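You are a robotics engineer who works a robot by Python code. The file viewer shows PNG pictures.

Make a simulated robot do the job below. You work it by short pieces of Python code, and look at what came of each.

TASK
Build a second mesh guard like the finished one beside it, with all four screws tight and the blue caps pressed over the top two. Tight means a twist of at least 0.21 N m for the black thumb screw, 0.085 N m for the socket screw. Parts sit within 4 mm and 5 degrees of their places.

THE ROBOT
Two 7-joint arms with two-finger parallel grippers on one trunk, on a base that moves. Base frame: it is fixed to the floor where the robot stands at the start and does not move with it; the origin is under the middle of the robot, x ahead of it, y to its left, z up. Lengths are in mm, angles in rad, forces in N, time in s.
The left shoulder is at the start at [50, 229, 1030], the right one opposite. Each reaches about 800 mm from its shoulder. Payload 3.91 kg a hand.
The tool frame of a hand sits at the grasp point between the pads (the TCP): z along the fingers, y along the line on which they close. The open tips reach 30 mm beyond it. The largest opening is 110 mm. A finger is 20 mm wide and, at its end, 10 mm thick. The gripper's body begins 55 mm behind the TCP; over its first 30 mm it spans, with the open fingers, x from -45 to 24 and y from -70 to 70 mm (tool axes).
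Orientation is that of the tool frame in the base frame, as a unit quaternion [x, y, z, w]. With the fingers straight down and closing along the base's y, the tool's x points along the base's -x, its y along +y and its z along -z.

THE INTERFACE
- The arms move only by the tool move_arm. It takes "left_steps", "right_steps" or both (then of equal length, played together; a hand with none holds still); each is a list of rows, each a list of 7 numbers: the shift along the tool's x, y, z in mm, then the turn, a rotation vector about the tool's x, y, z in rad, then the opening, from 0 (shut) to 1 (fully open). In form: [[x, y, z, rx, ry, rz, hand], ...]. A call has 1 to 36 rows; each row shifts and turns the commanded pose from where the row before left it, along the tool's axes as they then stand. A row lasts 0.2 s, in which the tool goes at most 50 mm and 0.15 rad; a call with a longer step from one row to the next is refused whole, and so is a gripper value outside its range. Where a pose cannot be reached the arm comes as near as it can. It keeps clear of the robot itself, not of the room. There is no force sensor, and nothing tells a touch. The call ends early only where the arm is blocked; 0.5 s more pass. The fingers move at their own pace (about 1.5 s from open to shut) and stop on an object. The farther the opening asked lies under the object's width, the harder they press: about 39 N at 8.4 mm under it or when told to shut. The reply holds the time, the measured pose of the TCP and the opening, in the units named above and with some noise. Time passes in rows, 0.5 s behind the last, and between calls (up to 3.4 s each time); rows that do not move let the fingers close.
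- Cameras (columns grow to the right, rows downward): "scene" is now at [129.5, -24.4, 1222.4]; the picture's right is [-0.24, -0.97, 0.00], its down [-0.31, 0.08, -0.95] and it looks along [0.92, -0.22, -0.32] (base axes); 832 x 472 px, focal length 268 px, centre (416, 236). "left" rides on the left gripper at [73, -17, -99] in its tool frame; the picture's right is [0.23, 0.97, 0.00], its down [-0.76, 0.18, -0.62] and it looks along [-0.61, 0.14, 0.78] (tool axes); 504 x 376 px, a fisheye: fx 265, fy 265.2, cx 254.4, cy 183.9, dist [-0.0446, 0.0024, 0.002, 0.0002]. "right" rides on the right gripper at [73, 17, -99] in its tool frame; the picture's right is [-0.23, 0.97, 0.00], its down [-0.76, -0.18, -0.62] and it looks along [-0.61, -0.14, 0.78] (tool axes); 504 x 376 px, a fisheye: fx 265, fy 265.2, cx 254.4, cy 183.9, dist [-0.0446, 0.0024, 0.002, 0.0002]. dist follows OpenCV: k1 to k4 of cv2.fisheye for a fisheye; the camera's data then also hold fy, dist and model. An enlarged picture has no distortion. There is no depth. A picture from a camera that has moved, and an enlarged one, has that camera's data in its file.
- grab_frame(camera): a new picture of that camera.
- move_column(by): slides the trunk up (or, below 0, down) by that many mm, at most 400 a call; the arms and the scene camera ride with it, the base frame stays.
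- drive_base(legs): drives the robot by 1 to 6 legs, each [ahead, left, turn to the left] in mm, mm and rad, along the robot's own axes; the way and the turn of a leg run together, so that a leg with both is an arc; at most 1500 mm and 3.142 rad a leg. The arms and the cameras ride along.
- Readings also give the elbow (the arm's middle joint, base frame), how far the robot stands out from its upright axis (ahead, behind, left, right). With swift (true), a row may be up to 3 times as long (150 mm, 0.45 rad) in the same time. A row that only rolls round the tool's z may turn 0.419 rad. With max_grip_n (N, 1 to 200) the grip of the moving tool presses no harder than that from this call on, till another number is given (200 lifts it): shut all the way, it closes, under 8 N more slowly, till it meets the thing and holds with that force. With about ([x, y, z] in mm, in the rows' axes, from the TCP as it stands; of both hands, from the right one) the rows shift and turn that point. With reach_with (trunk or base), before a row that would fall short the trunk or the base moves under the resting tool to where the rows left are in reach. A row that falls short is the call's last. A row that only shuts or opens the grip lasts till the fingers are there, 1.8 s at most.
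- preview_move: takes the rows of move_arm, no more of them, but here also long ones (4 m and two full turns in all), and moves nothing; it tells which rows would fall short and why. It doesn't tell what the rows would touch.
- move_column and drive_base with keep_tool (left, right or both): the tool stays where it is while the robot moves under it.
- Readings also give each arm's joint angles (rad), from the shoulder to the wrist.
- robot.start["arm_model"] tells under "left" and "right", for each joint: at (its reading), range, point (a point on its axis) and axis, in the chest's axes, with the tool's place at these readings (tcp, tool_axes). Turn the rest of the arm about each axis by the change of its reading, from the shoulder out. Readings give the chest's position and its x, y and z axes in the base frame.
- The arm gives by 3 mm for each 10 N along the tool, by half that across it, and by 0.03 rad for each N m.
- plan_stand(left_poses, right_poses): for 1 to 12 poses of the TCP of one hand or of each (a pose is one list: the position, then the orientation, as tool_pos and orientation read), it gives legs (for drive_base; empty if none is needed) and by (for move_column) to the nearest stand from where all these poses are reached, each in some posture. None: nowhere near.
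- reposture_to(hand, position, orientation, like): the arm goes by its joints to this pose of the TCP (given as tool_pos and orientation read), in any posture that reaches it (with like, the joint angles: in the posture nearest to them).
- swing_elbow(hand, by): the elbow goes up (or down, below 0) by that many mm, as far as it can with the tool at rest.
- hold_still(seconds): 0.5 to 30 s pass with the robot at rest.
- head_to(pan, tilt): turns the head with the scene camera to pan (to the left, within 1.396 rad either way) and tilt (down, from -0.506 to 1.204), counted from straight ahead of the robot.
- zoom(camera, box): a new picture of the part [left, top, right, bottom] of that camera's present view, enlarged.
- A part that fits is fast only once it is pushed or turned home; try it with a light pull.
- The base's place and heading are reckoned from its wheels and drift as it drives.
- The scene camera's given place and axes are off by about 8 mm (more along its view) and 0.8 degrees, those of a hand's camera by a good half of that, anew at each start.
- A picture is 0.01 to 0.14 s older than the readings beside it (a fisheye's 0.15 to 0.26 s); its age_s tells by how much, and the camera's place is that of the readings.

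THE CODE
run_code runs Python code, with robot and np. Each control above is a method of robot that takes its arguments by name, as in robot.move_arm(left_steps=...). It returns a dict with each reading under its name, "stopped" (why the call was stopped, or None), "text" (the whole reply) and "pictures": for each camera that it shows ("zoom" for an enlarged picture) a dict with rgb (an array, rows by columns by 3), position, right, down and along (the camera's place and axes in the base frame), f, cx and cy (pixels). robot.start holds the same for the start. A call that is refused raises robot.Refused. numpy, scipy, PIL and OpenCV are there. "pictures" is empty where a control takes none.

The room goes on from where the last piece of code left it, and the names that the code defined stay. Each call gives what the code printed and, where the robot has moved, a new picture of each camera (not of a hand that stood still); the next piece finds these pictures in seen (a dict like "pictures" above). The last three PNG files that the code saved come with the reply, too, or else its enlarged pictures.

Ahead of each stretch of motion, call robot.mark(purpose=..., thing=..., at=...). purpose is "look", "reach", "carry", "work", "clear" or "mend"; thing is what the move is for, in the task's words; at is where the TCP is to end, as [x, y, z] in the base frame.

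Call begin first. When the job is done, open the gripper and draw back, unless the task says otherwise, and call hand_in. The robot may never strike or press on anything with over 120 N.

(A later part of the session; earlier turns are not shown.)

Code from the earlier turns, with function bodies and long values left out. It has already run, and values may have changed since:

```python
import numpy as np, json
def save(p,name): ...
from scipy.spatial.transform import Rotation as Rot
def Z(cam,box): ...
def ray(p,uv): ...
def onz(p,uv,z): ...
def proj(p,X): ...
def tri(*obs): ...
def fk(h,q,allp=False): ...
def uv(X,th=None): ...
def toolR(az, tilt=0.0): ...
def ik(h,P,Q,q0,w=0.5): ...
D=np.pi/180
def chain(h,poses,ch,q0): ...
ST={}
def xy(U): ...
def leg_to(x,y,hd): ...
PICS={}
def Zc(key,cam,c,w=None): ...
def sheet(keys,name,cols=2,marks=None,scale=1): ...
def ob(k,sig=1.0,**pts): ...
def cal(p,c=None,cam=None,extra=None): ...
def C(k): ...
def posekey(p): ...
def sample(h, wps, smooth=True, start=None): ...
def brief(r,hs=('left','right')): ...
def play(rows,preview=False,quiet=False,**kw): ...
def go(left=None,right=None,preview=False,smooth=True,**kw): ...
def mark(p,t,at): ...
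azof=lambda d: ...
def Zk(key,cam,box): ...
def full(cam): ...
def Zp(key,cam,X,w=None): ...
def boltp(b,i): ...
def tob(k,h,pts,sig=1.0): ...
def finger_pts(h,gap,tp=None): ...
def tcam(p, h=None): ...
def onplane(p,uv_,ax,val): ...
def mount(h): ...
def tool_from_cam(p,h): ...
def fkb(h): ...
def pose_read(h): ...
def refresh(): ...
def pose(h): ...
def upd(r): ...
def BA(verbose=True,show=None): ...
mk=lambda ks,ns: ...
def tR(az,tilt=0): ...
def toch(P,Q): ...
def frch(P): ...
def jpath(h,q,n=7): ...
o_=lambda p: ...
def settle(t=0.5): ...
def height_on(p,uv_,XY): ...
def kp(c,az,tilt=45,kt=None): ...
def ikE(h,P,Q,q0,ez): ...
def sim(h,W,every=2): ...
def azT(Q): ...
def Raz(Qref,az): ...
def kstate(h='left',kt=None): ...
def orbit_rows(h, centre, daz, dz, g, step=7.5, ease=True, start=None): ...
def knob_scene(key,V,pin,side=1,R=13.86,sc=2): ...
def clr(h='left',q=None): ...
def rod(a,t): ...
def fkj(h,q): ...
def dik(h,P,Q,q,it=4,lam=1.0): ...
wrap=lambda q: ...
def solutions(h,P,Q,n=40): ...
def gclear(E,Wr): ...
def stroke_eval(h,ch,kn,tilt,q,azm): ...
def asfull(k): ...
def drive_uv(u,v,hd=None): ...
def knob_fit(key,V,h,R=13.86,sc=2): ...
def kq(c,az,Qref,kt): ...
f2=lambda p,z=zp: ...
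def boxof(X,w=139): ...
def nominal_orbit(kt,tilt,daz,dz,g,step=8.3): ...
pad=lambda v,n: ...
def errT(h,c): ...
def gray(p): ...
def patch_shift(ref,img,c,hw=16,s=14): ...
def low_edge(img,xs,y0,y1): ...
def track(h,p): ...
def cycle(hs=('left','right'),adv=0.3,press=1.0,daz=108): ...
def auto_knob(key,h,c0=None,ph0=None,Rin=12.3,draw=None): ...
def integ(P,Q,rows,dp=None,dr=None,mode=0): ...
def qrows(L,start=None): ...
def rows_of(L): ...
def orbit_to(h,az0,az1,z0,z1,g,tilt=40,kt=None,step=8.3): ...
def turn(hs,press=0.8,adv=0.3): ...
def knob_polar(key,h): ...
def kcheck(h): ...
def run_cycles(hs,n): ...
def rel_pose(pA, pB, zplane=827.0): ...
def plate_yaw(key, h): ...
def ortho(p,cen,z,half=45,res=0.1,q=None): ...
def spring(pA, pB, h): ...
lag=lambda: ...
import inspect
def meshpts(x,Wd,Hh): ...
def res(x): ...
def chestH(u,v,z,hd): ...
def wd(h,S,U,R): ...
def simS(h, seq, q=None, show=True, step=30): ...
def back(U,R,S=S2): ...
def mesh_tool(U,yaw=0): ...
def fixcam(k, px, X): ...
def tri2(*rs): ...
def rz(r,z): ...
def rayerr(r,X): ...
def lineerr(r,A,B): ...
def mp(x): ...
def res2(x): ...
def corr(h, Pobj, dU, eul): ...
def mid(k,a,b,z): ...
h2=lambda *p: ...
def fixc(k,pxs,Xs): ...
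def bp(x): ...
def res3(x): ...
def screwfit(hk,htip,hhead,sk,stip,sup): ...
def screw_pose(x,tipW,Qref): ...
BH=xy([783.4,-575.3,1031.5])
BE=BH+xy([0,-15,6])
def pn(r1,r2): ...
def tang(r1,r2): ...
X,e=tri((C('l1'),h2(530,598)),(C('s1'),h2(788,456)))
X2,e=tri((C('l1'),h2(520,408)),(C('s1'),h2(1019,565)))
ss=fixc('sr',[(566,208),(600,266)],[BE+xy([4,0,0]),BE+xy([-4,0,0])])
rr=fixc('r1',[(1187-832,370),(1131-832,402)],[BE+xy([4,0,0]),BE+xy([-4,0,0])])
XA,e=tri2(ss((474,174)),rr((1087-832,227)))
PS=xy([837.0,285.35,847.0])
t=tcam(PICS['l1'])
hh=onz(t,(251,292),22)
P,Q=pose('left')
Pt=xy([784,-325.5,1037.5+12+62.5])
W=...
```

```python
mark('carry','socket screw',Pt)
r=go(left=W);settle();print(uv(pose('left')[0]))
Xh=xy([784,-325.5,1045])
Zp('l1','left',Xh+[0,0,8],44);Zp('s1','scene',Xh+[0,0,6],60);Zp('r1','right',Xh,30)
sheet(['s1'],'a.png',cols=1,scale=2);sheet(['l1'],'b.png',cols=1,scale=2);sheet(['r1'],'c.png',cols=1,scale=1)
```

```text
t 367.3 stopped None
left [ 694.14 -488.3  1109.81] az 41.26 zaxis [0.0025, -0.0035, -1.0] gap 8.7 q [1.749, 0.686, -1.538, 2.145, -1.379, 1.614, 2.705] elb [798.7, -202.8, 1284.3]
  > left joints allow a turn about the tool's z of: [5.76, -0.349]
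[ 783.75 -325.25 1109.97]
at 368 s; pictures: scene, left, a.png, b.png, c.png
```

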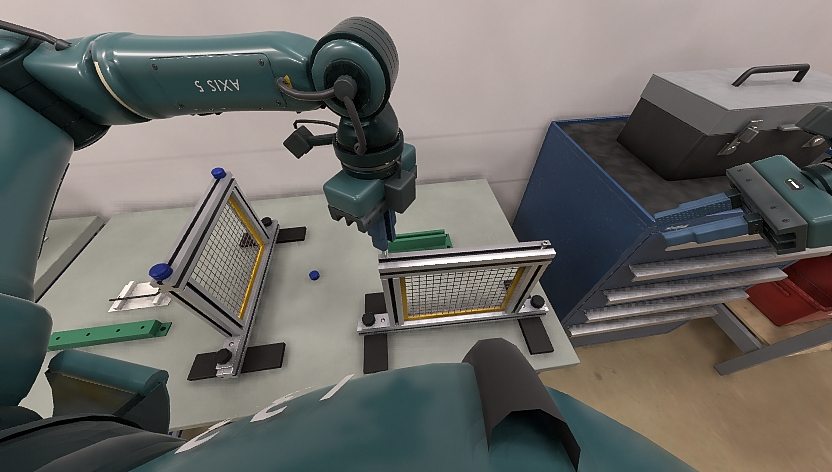

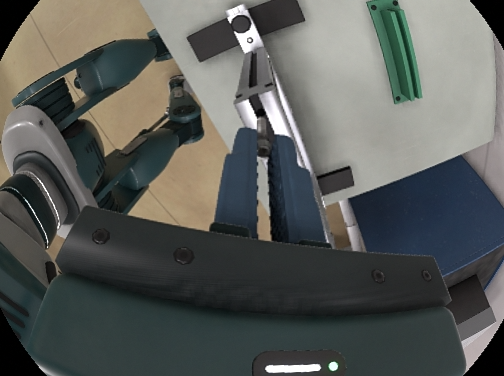

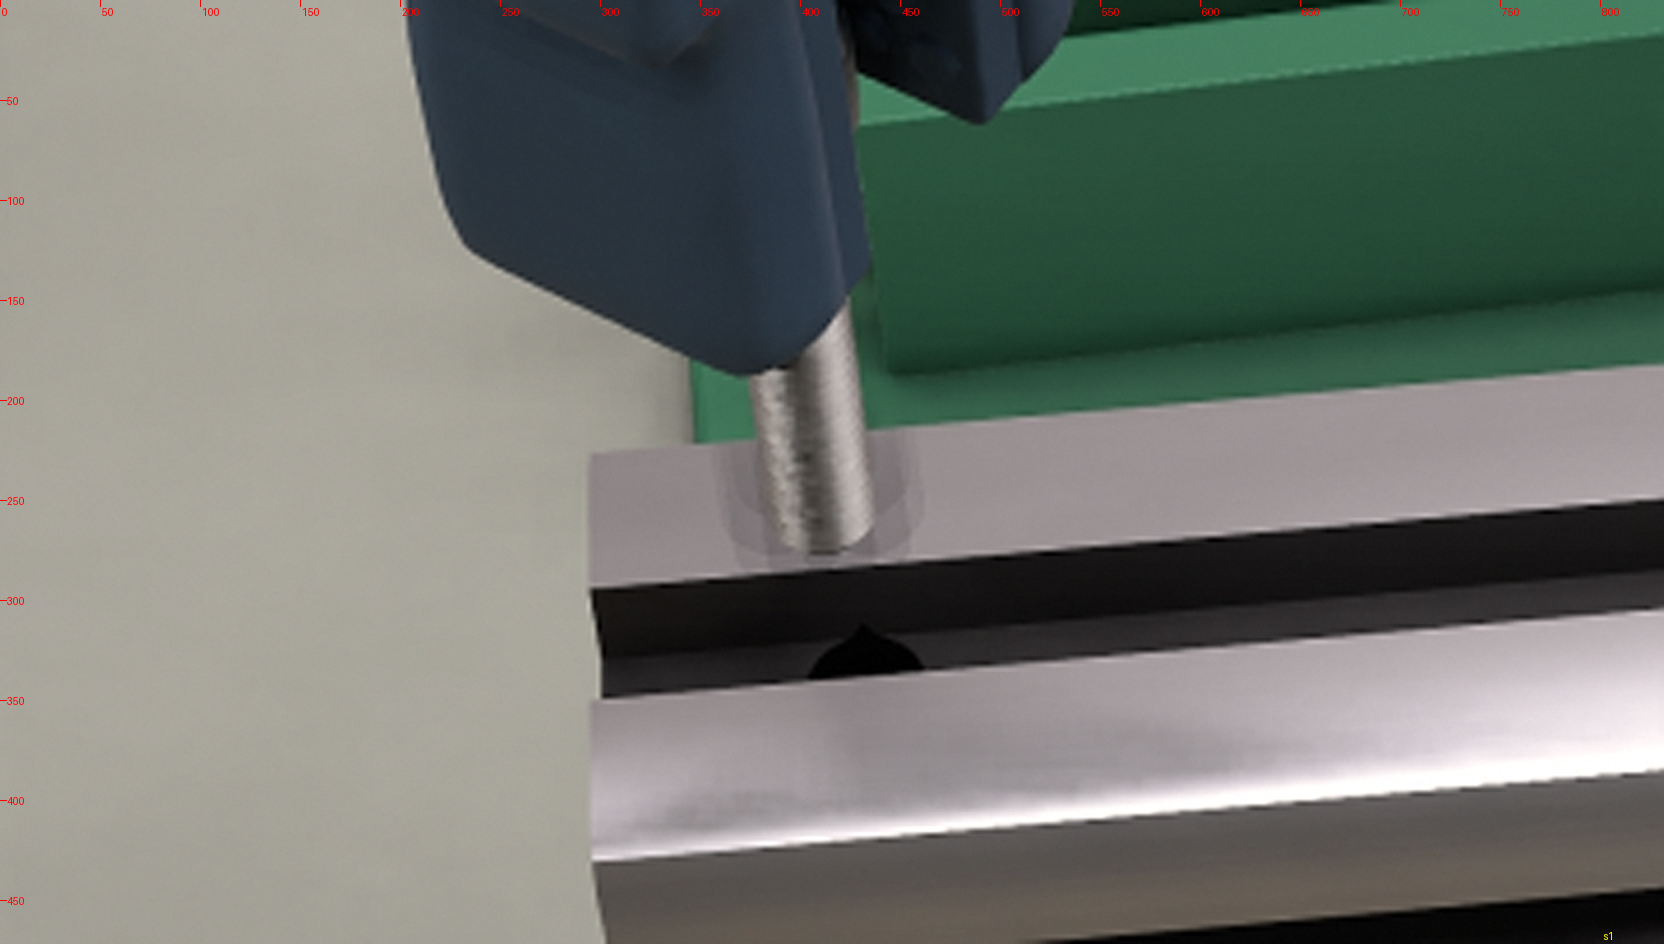

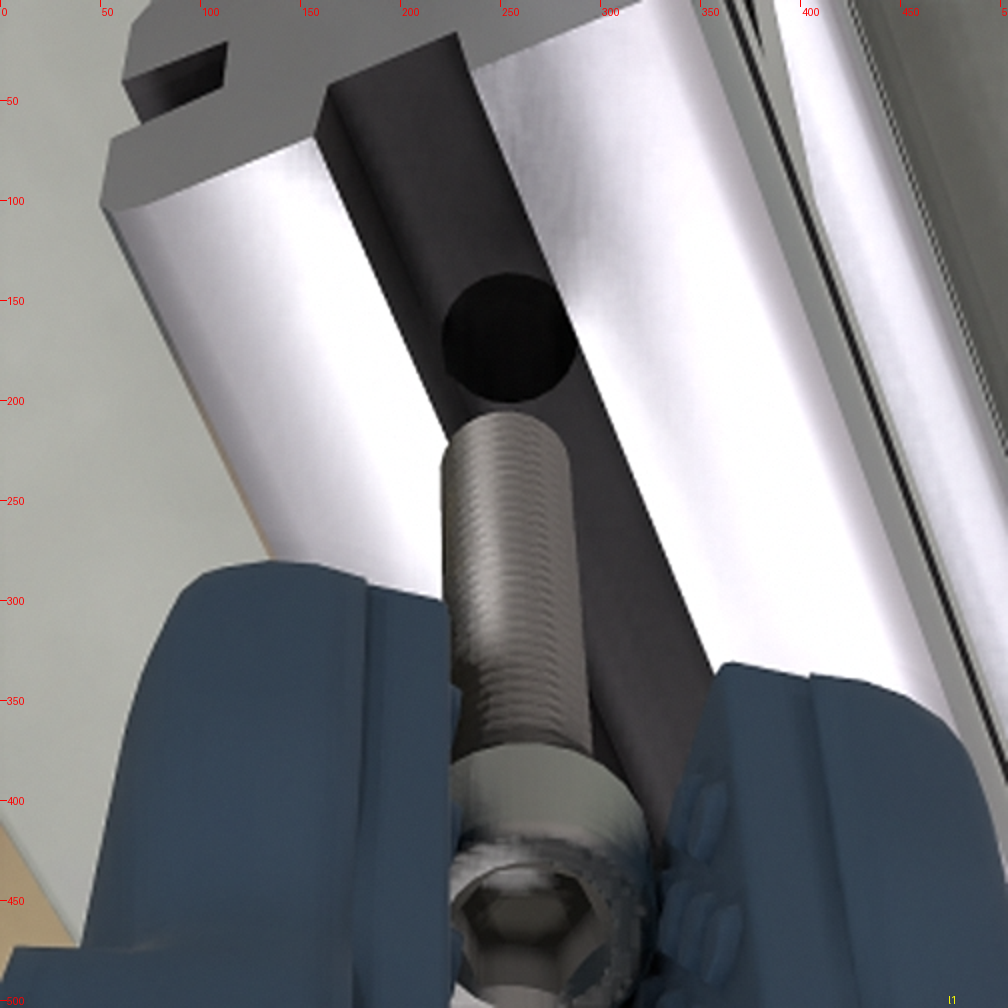

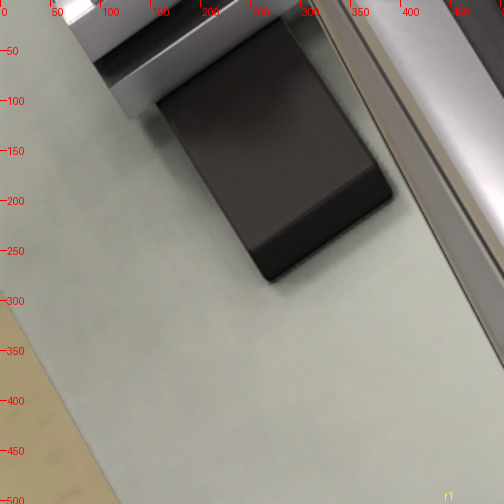

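```python
BHL=xy([783.8,-325.5,1031.5]);BEL=BHL+xy([0,15,6])
ll=fixc('l1',[h2(510,337)],[BHL]);ss=fixc('s1',[h2(590,590),h2(591,701)],[BEL+xy([4,0,0]),BEL+xy([-4,0,0])])
X,e=tri2(ll(h2(505,469)),ss(h2(821,512)));dv=uv(X)-uv(BHL);print(dv,e)
x=screwfit('l1',h2(505,469),h2(532,938),'s1',h2(821,512),h2(804,378))
t=tcam(PICS['l1']);print(onz(t,h2(532,938),x[2]-40.3))
T,Q=pose('left');hd_=onz(t,h2(532,938),x[2]-40.3);d=Q@(hd_-x[:3]);print('lean',uv(d/np.linalg.norm(d))/D)
Zp('pl','scene',xy([775,-322,1018]),64);sheet(['pl'],'a.png',cols=1,scale=2)
```

```text
l1 fix mm 0.5714468787753845
s1 fix mm 0.7747950026310908
[-0.18  1.04 16.55] [0.09, 0.09]
tip [ 0.76 -0.37 61.33] head [ 0.45  0.24 22.12] len 39.215718945933105 res 0.057280242309062146
[ 1.11  0.06 21.03]
lean [ 0.62  0.24 57.29]
at 368 s; pictures: a.png
```

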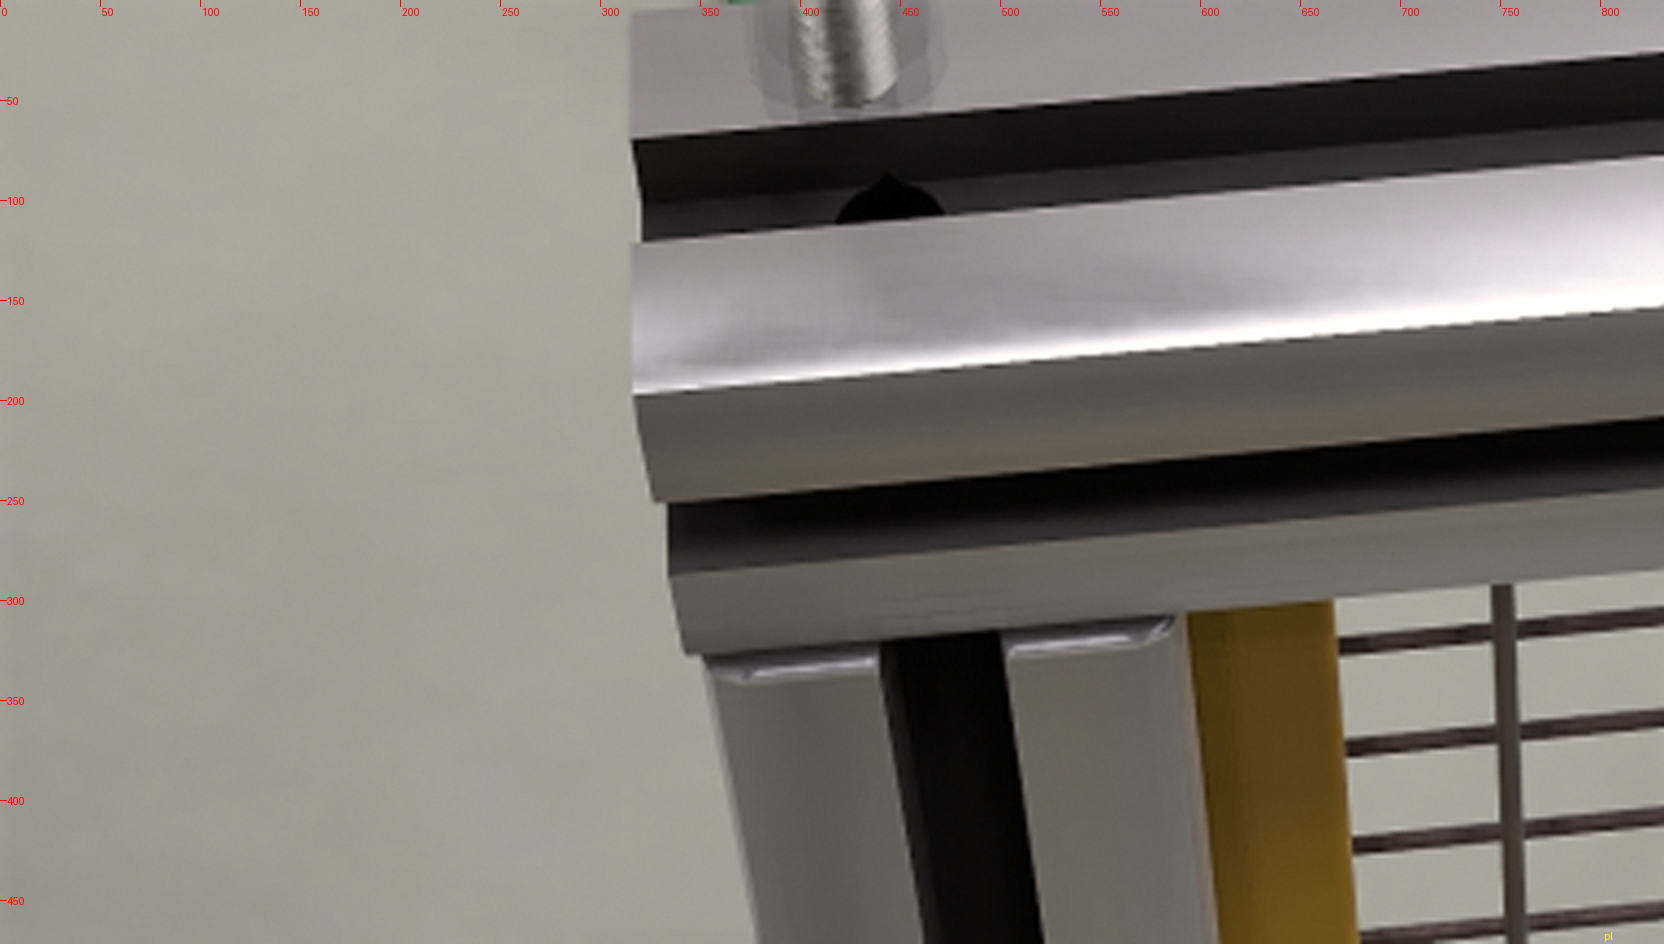

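```python
Pb,Qb=corr('left',X,[0.1,-1.1,0],[0,-0.5,0.2])
d=Qb@(hd_-x[:3]);print('lean after',uv(d/np.linalg.norm(d))/D)
mark('carry','socket screw',Pb+[0,0,-13.3])
r=go(left=[dict(p=Pb+[0,0,-6],R=Qb),dict(p=Pb+[0,0,-13.3],n=2)],smooth=False,quiet=True);settle();print(uv(pose('left')[0]))
Zp('l1','left',BHL+[0,0,8],44);Zp('s1','scene',BHL+[0,0,6],50)
sheet(['s1'],'a.png',cols=1,scale=2);sheet(['l1'],'b.png',cols=1,scale=2)
```

```text
lean after [ 0.12  0.04 57.3 ]
[ 782.65 -327.07 1097.31]
at 369 s; pictures: scene, left, a.png, b.png
```

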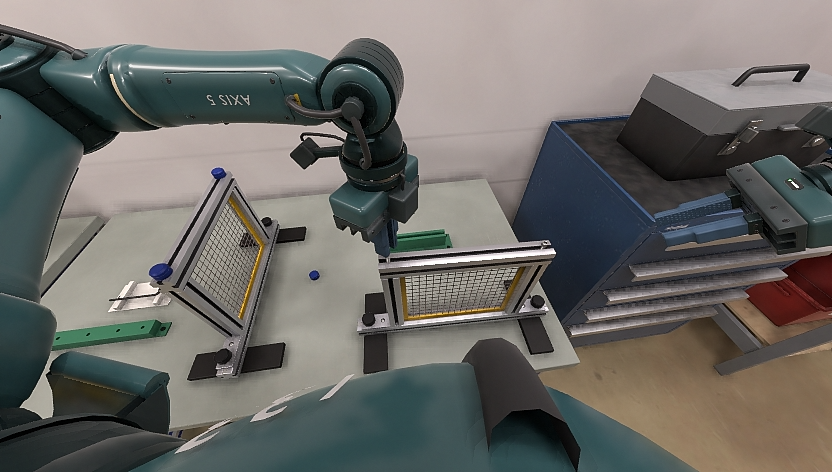

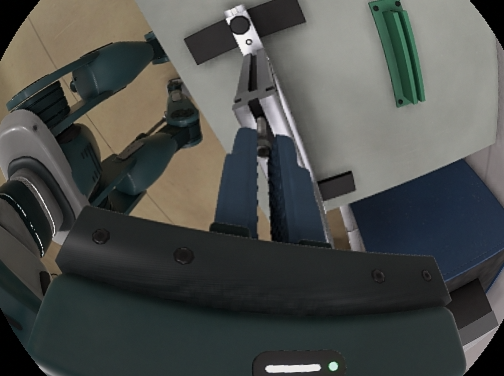

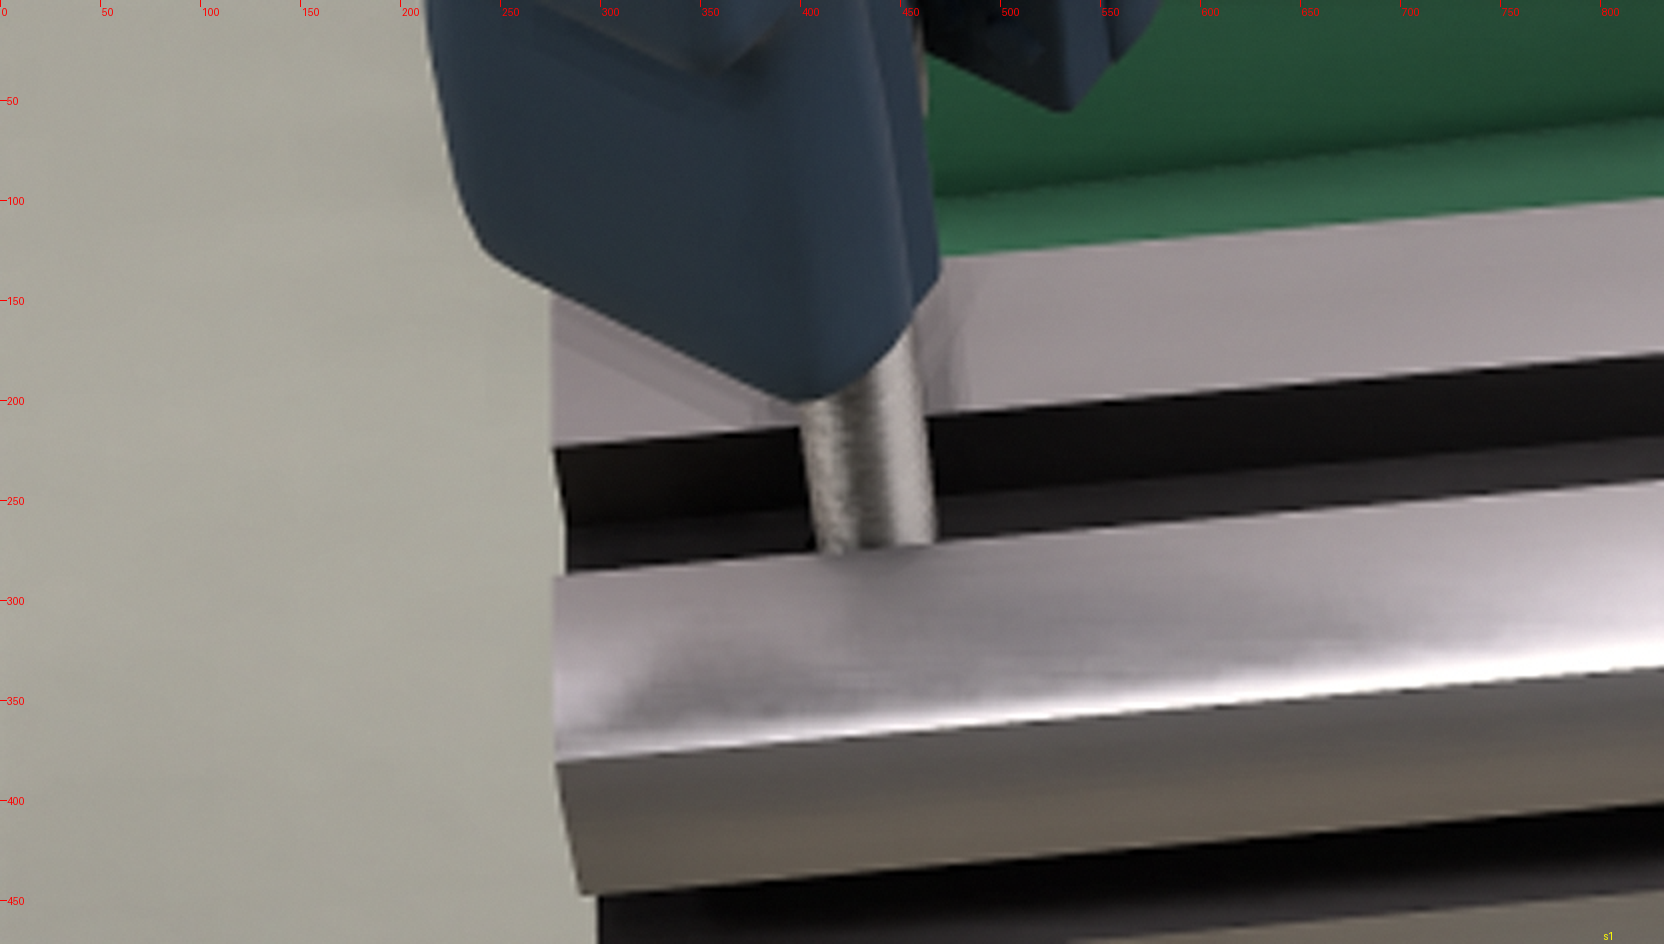

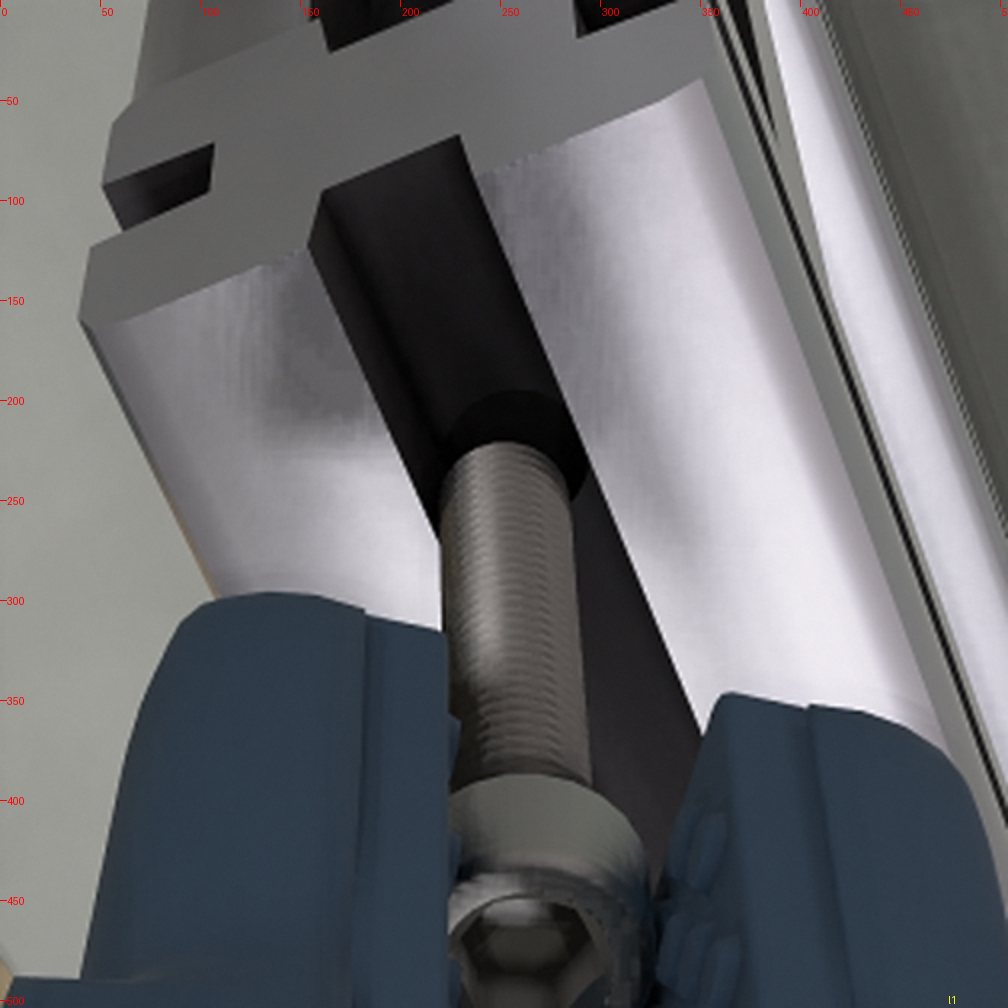

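```python
ll=fixc('l1',[h2(307,247),h2(481,175)],[BEL+xy([-4,0,0]),BEL+xy([4,0,0])]);print('hole by slot corners',uv(rz(ll(h2(517,459)),1031.5))-uv(BHL))
ll=fixc('l1',[h2(517,459)],[BHL]);ss=fixc('s1',[h2(553,449),h2(553,577)],[BEL+xy([4,0,0]),BEL+xy([-4,0,0])])
o,dd=ll(h2(505,499));o2,d2=ss(h2(875,540));n=np.cross(d2,[0,0,1]);X=o+dd*((o2-o)@n)/(dd@n);print('via scene plane',uv(X)-uv(BHL))
print('via height',uv(rz((o,dd),1031.5+3.3))-uv(BHL))
```

```text
l1 fix mm 0.9152389503102031
hole by slot corners [-0.31  0.04  0.  ]
l1 fix mm 0.7738734180521434
s1 fix mm 0.7334066229364253
via scene plane [-0.77 -0.27  3.13]
via height [-0.75 -0.2   3.3 ]
at 369 s; pictures: none, as the robot has not moved
```

```python
P,Q=pose('left');d=xy([0.7,0.1,0])
mark('carry','socket screw',P+d+[0,0,-8])
r=go(left=[dict(p=P+d+[0,0,-0.7]),dict(p=P+d+[0,0,-8],n=3)],smooth=False,quiet=True);settle();print(uv(P),uv(pose('left')[0]))
Zp('l1','left',BHL+[0,0,10],44);Zp('s1','scene',BHL+[0,0,-6],64)
sheet(['s1','l1'],'a.png')
```

```text
[ 782.65 -327.07 1097.31] [ 785.15 -327.34 1089.2 ]
at 371 s; pictures: scene, left, a.png
```

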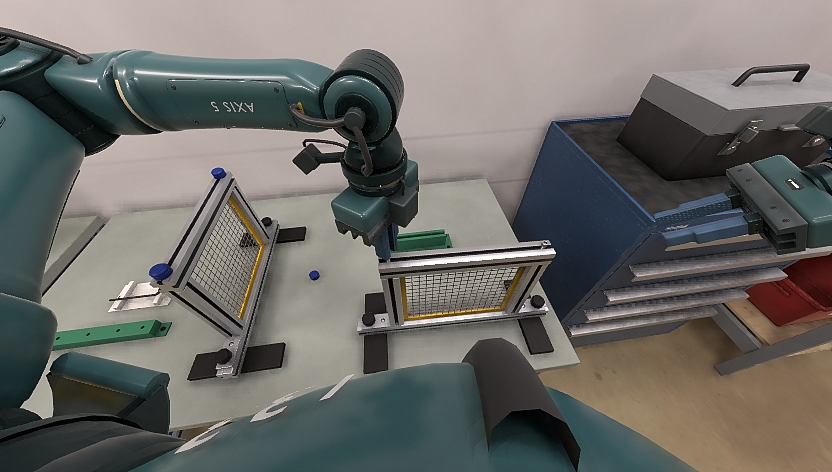

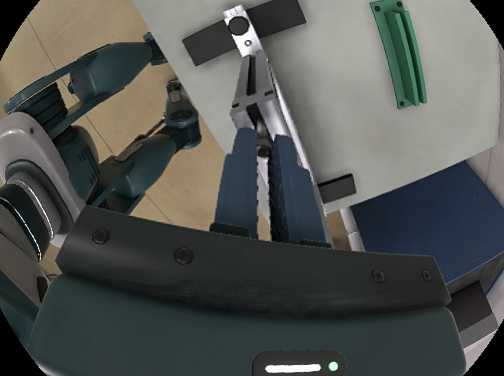

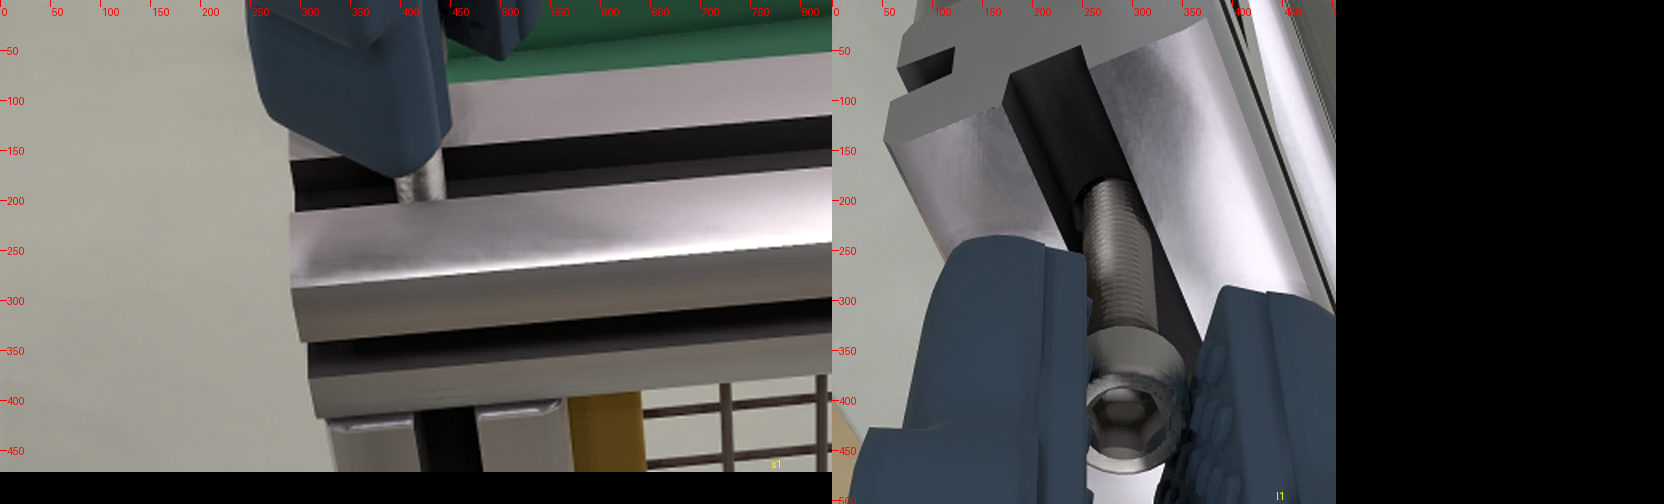

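```python
P,Q=pose('left');d=xy([-0.5,-0.15,0])
WL=[dict(p=P+d+[0,0,-16],n=3),dict(p=P+d+[0,0,-19.5],n=2)]
PRh=xy([785,-576.3,1048+29.3+18])
WR=[dict(p=xy([775,-630,1120]),R=tR(135,18),g=0.2),dict(p=PRh+[0,0,12],R=tR(190,0)),dict(p=PRh,v=10)]
sim('right',WR)
rows={'left':rows_of(sample('left',WL,False)),'right':rows_of(sample('right',WR))}
play(rows,preview=True)
```

```text
0.0 [ 1.9   1.33 -1.97  1.73 -0.66  1.18 -1.36] elb [ 394. -874. 1260.] wr [ 694. -872. 1234.] tcp [ 745. -736. 1112.]
0.0 [ 1.91  1.22 -1.96  1.7  -0.71  1.27 -1.45] elb [ 428. -872. 1272.] wr [ 726. -844. 1250.] tcp [ 751. -715. 1114.]
0.0 [ 1.93  1.1  -1.95  1.69 -0.77  1.35 -1.54] elb [ 461. -865. 1285.] wr [ 756. -809. 1266.] tcp [ 757. -693. 1115.]
0.0 [ 1.94  0.98 -1.94  1.68 -0.84  1.42 -1.63] elb [ 494. -853. 1299.] wr [ 782. -768. 1280.] tcp [ 763. -672. 1117.]
0.0 [ 1.96  0.86 -1.93  1.68 -0.91  1.48 -1.72] elb [ 526. -837. 1313.] wr [ 802. -722. 1292.] tcp [ 769. -651. 1118.]
0.0 [ 1.97  0.75 -1.93  1.68 -0.98  1.53 -1.82] elb [ 553. -819. 1325.] wr [ 815. -674. 1300.] tcp [ 775. -631. 1119.]
0.0 [ 1.97  0.7  -1.91  1.72 -1.05  1.52 -1.97] elb [ 564. -810. 1329.] wr [ 813. -644. 1301.] tcp [ 778. -617. 1117.]
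0.0 [ 1.97  0.67 -1.89  1.77 -1.12  1.5  -2.12] elb [ 571. -805. 1331.] wr [ 806. -619. 1301.] tcp [ 780. -603. 1114.]
0.0 [ 1.97  0.65 -1.87  1.82 -1.2   1.47 -2.27] elb [ 577. -800. 1332.] wr [ 797. -596. 1300.] tcp [ 782. -590. 1110.]
0.0 [ 1.96  0.63 -1.86  1.87 -1.28  1.44 -2.41] elb [ 582. -796. 1332.] wr [ 787. -579. 1296.] tcp [ 785. -578. 1106.]
0.0 [ 1.94  0.63 -1.87  1.89 -1.3   1.42 -2.42] elb [ 584. -796. 1328.] wr [ 785. -576. 1287.] tcp [ 785. -576. 1097.]
0.0 [ 1.94  0.63 -1.87  1.89 -1.31  1.41 -2.42] elb [ 584. -796. 1327.] wr [ 785. -576. 1285.] tcp [ 785. -576. 1095.]
21 rows: every row is in reach
at 371 s; pictures: scene
```

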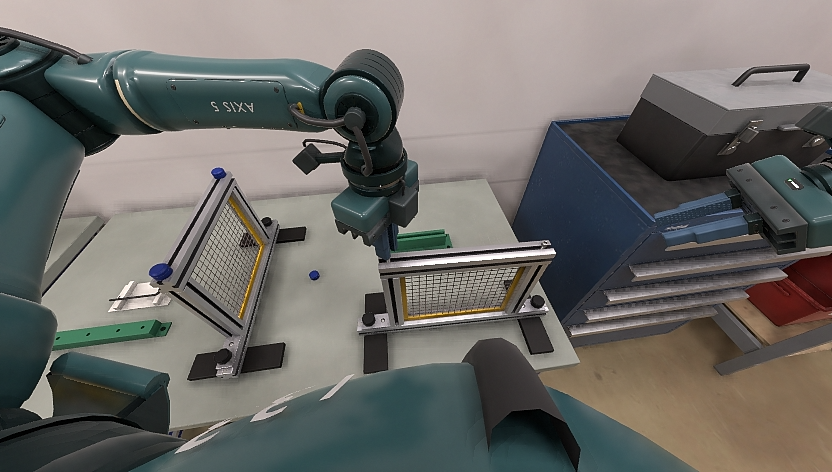

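```python
WR=[dict(p=xy([775,-630,1120]),R=tR(143,18),g=0.2,w=.145),dict(p=PRh+[0,0,12],R=tR(205,0),w=.145),dict(p=PRh,v=10)]
rows={'left':rows_of(sample('left',WL,False)),'right':rows_of(sample('right',WR))}
mark('carry','socket screw',WL[-1]['p'])
r=play(rows);settle();print(uv(P),uv(pose('left')[0]),uv(pose('right')[0]))
Zp('l1','left',BHL+[0,0,12],44);Zp('r1','right',BH+[0,0,12],44);Zp('s1','scene',BHL+[0,0,-2],64);Zp('s2','scene',BH+[0,0,4],64)
sheet(['l1','r1'],'b.png');sheet(['s1','s2'],'a.png')
```

```text
t 375.2 stopped None
left [ 694.26 -490.07 1072.2 ] az 41.34 zaxis [0.0128, 0.0025, -0.9999] gap 8.7 q [1.684, 0.677, -1.611, 2.168, -1.492, 1.553, 2.728] elb [802.6, -212.3, 1268.3]
right [ 640.28 -733.75 1094.94] az 192.36 zaxis [-0.0022, -0.0009, -1.0] gap 21.8 q [1.901, 0.634, -1.82, 1.89, -1.335, 1.445, -2.669] elb [397.6, -908.8, 1319.3]
  > left joints allow a turn about the tool's z of: [5.585, -0.175]
  > right joints allow a turn about the tool's z of: [5.934, -0.349]
[ 785.15 -327.34 1089.2 ] [ 784.28 -327.22 1072.2 ] [ 784.61 -576.77 1095.13]
at 376 s; pictures: scene, right, left, b.png, a.png
```

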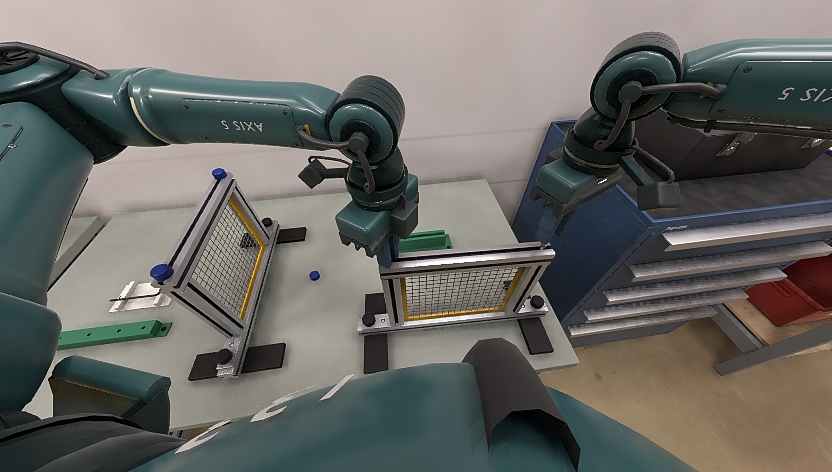

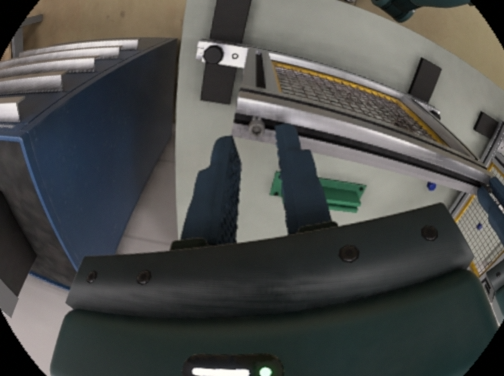

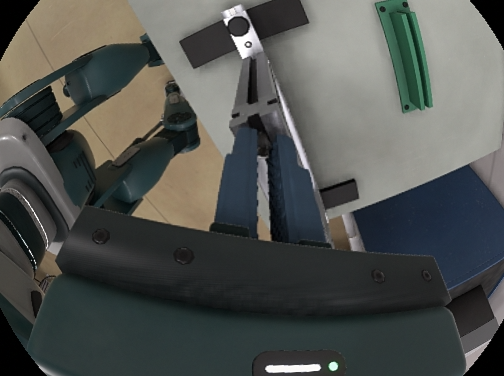

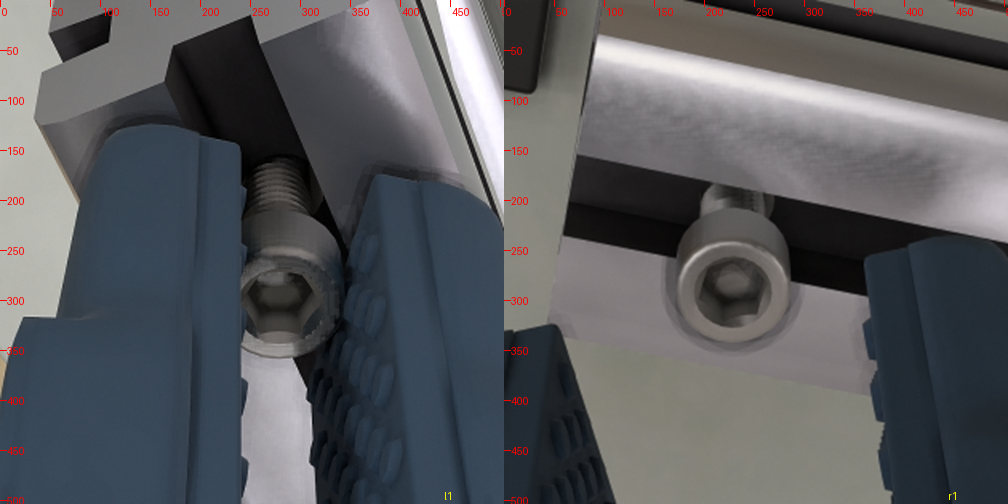

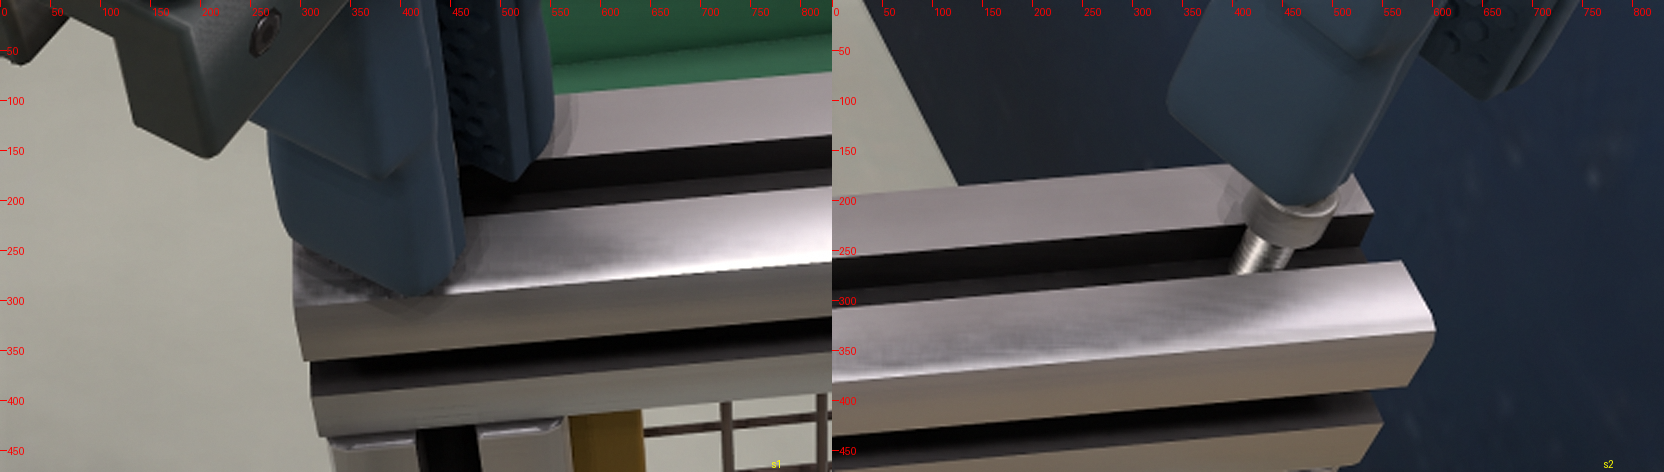

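```python
t=tcam(PICS['l1']);T,Q=pose('left')
for z in (20,21,22): print('left head',onz(t,(284,305),z))
ll=fixc('l1',[(165,82),(261,43)],[BEL+xy([-4,0,0]),BEL+xy([4,0,0])])
print([uv(rz(ll((284,305)),z))-uv(BHL) for z in (1048.5,1049.5,1050.5)], 'tcp-bar',T[2]-1037.5)
t=tcam(PICS['r1']);T,Q=pose('right')
for z in (45,47,49):
    a,b=onz(t,(677-504,288),z+.5),onz(t,(791-504,294),z+.5);print('right head',onz(t,(733.5-504,291.5),z),np.linalg.norm(a-b))
print(uv(onz(C('r1'),(733.5-504,291.5),1048)),uv(T),Q[:,2])
print('right bar edge',uv(onz(C('r1'),(577-504,155),1037.5)),uv(onz(C('r1'),(562-504,237),1037.5)))
```

```text
left head [ 2.38 -0.06 20.  ]
left head [ 1.78  0.11 21.  ]
left head [ 1.18  0.28 22.  ]
l1 fix mm 2.5349679660504147
[array([-0.73, -0.42, 17.  ]), array([-0.51,  0.14, 18.  ]), array([-0.3 ,  0.71, 19.  ])] tcp-bar 34.70361349882478
right head [ 1.35  0.   45.  ] 9.495710864643996
right head [ 0.36 -0.22 47.  ] 9.629138292638485
right head [-0.63 -0.45 49.  ] 9.762565720632985
[ 784.35 -577.19 1048.  ] [ 784.61 -576.77 1095.13] [-0. -0. -1.]
right bar edge [ 779.64 -591.91 1037.5 ] [ 787.42 -592.04 1037.5 ]
at 376 s; pictures: none, as the robot has not moved
```

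```python
P,Q=pose('left');Cc=P+Q@[1.4,0.1,24]
L=[(P,Q,0)]
for a in np.linspace(0,5.25,37)[1:]:
    Rr=Rot.from_rotvec([0,0,-a]).as_matrix();L.append((Cc+Rr@(P-Cc)+[0,0,-a/(2*np.pi)+min(a,1.5)/1.5*0.8],Rr@Q,0))
Pr,Qr=pose('right')
WR=[dict(p=Pr+Qr@[0.0,-0.25,26.2],v=7)]
rows={'left':rows_of(L),'right':rows_of(sample('right',WR))}
play(rows,preview=True)
mark('work','socket screw',L[-1][0])
r=play(rows);settle();print(uv(P),uv(pose('left')[0]),uv(pose('right')[0]))
Zp('l1','left',BHL+[0,0,12],44);Zp('r1','right',BH+[0,0,12],44);Zp('s1','scene',BHL+[0,0,-2],64);Zp('s2','scene',BH+[0,0,4],64)
sheet(['l1','r1'],'b.png');sheet(['s1','s2'],'a.png')
```

```text
36 rows: every row is in reach
t 383.5 stopped None
left [ 694.31 -489.68 1069.84] az 99.92 zaxis [-0.0012, 0.0136, -0.9999] gap 8.8 q [1.58, 0.672, -1.506, 2.149, -1.518, 1.637, -2.541] elb [802.5, -213.6, 1241.3]
right [ 640.3  -733.81 1067.23] az 192.27 zaxis [-0.001, -0.0022, -1.0] gap 21.8 q [1.862, 0.628, -1.861, 1.897, -1.382, 1.391, -2.658] elb [403.3, -907.4, 1310.1]
  > left joints allow a turn about the tool's z of: [0.349, -5.585]
  > right joints allow a turn about the tool's z of: [5.934, -0.349]
[ 784.28 -327.22 1072.2 ] [ 784.25 -326.82 1069.84] [ 784.69 -576.84 1067.35]
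at 384 s; pictures: scene, right, left, b.png, a.png
```

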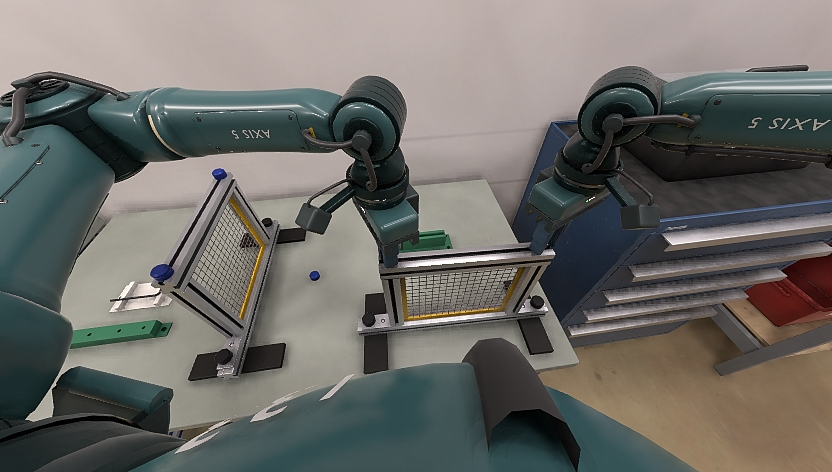

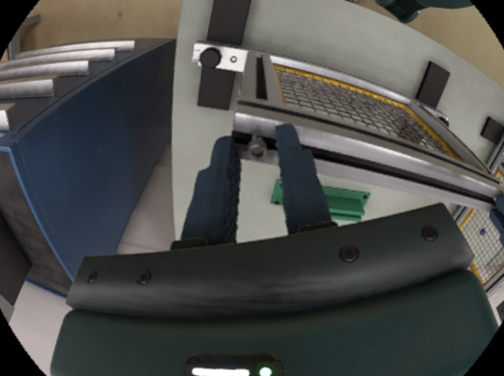

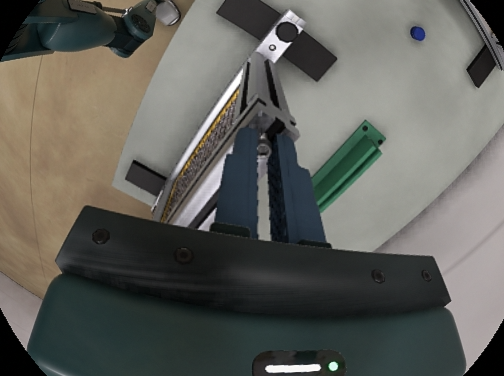

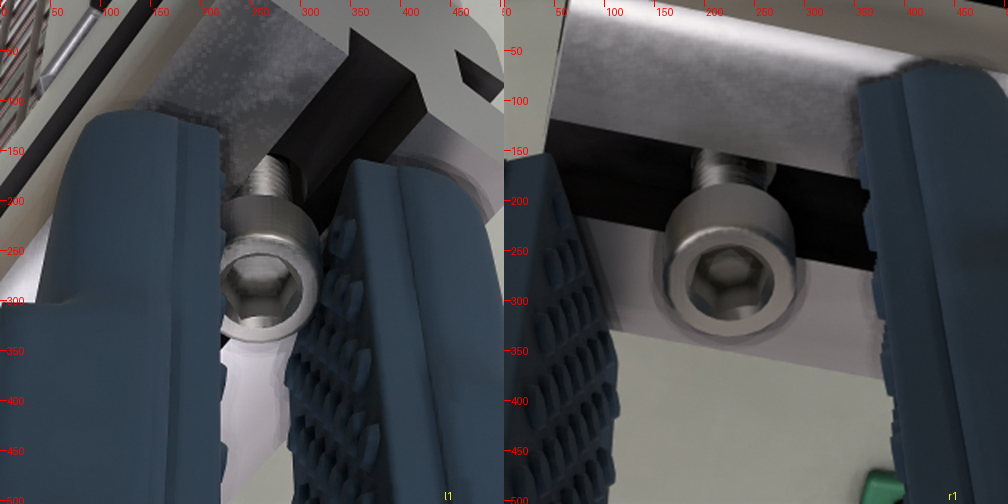

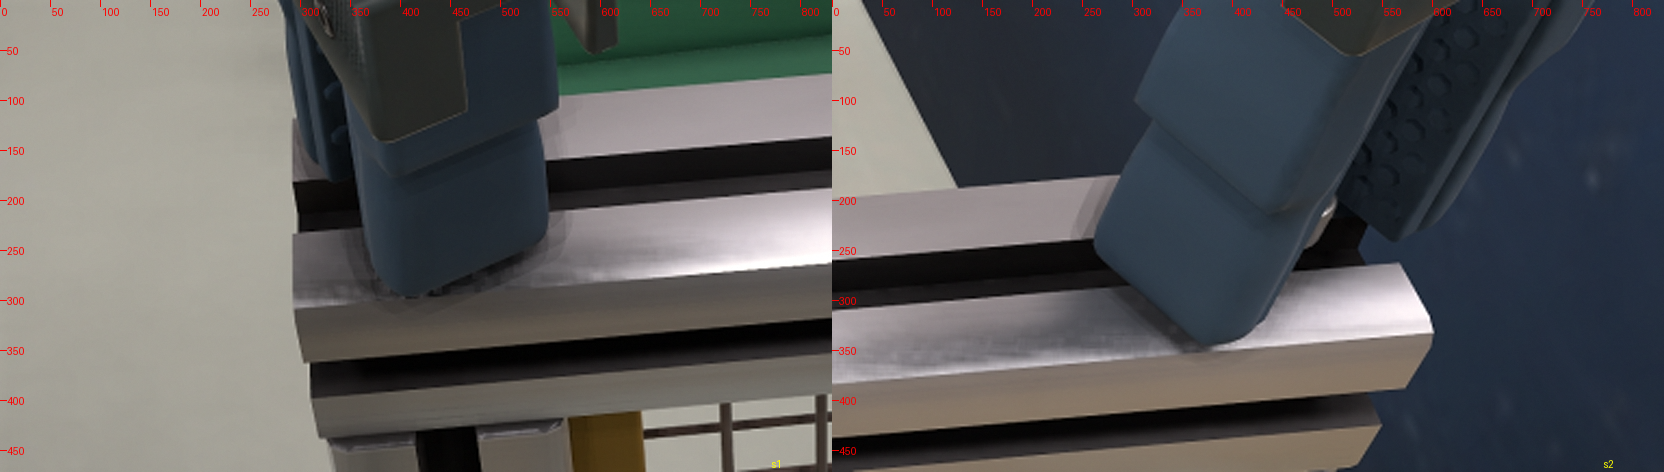

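```python
t=tcam(PICS['l1']);T,Q=pose('left')
for z in (20,21,22): print('left head',onz(t,(265,290),z))
ll=fixc('l1',[(349,56),(427.5,112)],[BEL+xy([-4,0,0]),BEL+xy([4,0,0])])
print([(z-1037.5,uv(rz(ll((265,290)),z))[:2]-uv(BHL)[:2]) for z in (1046.5,1047.5,1048.5,1049.5)], 'tcp-bar',T[2]-1037.5)
t=tcam(PICS['r1']);T,Q=pose('right')
for z in (19,20,21,22):
    a,b=onz(t,(664.5-504,278),z+.5),onz(t,(797.5-504,284),z+.5);print('right head',onz(t,(731-504,281),z),np.linalg.norm(a-b))
print(uv(onz(C('r1'),(731-504,281),1048)),uv(T),Q[:,2])
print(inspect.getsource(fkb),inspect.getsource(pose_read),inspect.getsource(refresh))
```

```text
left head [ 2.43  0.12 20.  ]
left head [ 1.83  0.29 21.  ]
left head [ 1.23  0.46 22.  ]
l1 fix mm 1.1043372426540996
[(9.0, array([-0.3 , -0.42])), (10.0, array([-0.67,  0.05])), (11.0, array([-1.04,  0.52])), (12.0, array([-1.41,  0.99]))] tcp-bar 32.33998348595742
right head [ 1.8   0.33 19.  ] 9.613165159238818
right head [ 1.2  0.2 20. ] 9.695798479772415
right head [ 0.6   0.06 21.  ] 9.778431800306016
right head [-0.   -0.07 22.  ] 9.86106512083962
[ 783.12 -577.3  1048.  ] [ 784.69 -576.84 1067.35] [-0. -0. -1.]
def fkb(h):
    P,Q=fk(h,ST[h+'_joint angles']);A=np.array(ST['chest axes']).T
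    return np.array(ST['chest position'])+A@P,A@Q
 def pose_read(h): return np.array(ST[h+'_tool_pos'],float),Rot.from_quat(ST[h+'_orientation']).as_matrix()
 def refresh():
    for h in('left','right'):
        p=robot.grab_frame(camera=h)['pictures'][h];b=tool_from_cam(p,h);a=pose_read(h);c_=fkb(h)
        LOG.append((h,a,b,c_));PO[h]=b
at 384 s; pictures: none, as the robot has not moved
```

```python
def headpic(h,key):
    T,Q=pose(h);return Zp(key,h,T+Q@[0,0,23],36)
NS=13;DA=0.41
def stroke(n=NS,da=DA): return [[0,0,0,0,0,0,0]]+[[0,0,0,0,0,da,0]]*n
def wind(n=NS,da=DA,g=0.16): return [[0,0,0,0,0,0,g]]+[[0,0,0,0,0,-da,g]]*n
P,Q=pose('left');Cc=P+Q@[1.3,0.25,22]
Qn=tR(azT(Q),0);Pn=Cc-Qn@[0,0,22]
rl=rows_of([(P,Q,0.16),(Pn,Qn,0.16)]);print(rl)
rows={'left':[[0,0,0,0,0,0,0.16]]+rl+wind()[1:],'right':[[0.4,0,0,0,0,0,0.2]]+stroke()}
headpic('right','hr0');headpic('left','hl0')
mark('work','socket screw',pose('right')[0])
r=play(rows,max_grip_n=15);settle();print(uv(pose('left')[0]),uv(pose('right')[0]))
headpic('right','hr1');headpic('left','hl1');sheet(['hl0','hl1','hr0','hr1'],'a.png')
```

```text
[[1.6, 0.3, 0.0, 0.001, -0.014, 0.0, 0.16]]
t 387.6 stopped None
left [ 694.4  -488.21 1069.54] az 45.74 zaxis [0.0061, -0.0043, -1.0] gap 17.8 q [1.656, 0.688, -1.587, 2.168, -1.501, 1.564, 2.796] elb [800.3, -207.0, 1259.0]
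right [ 640.58 -733.71 1067.55] az 246.77 zaxis [-0.0016, 0.0037, -1.0] gap 8.8 q [2.196, 0.475, -2.283, 1.899, -1.108, 1.072, 2.559] elb [409.2, -866.0, 1396.4]
  > left joints allow a turn about the tool's z of: [5.76, -0.175]
  > right joints allow a turn about the tool's z of: [0.524, -5.585]
[ 785.25 -325.36 1069.9 ] [ 784.87 -576.73 1067.52]
at 388 s; pictures: scene, right, left, a.png
```

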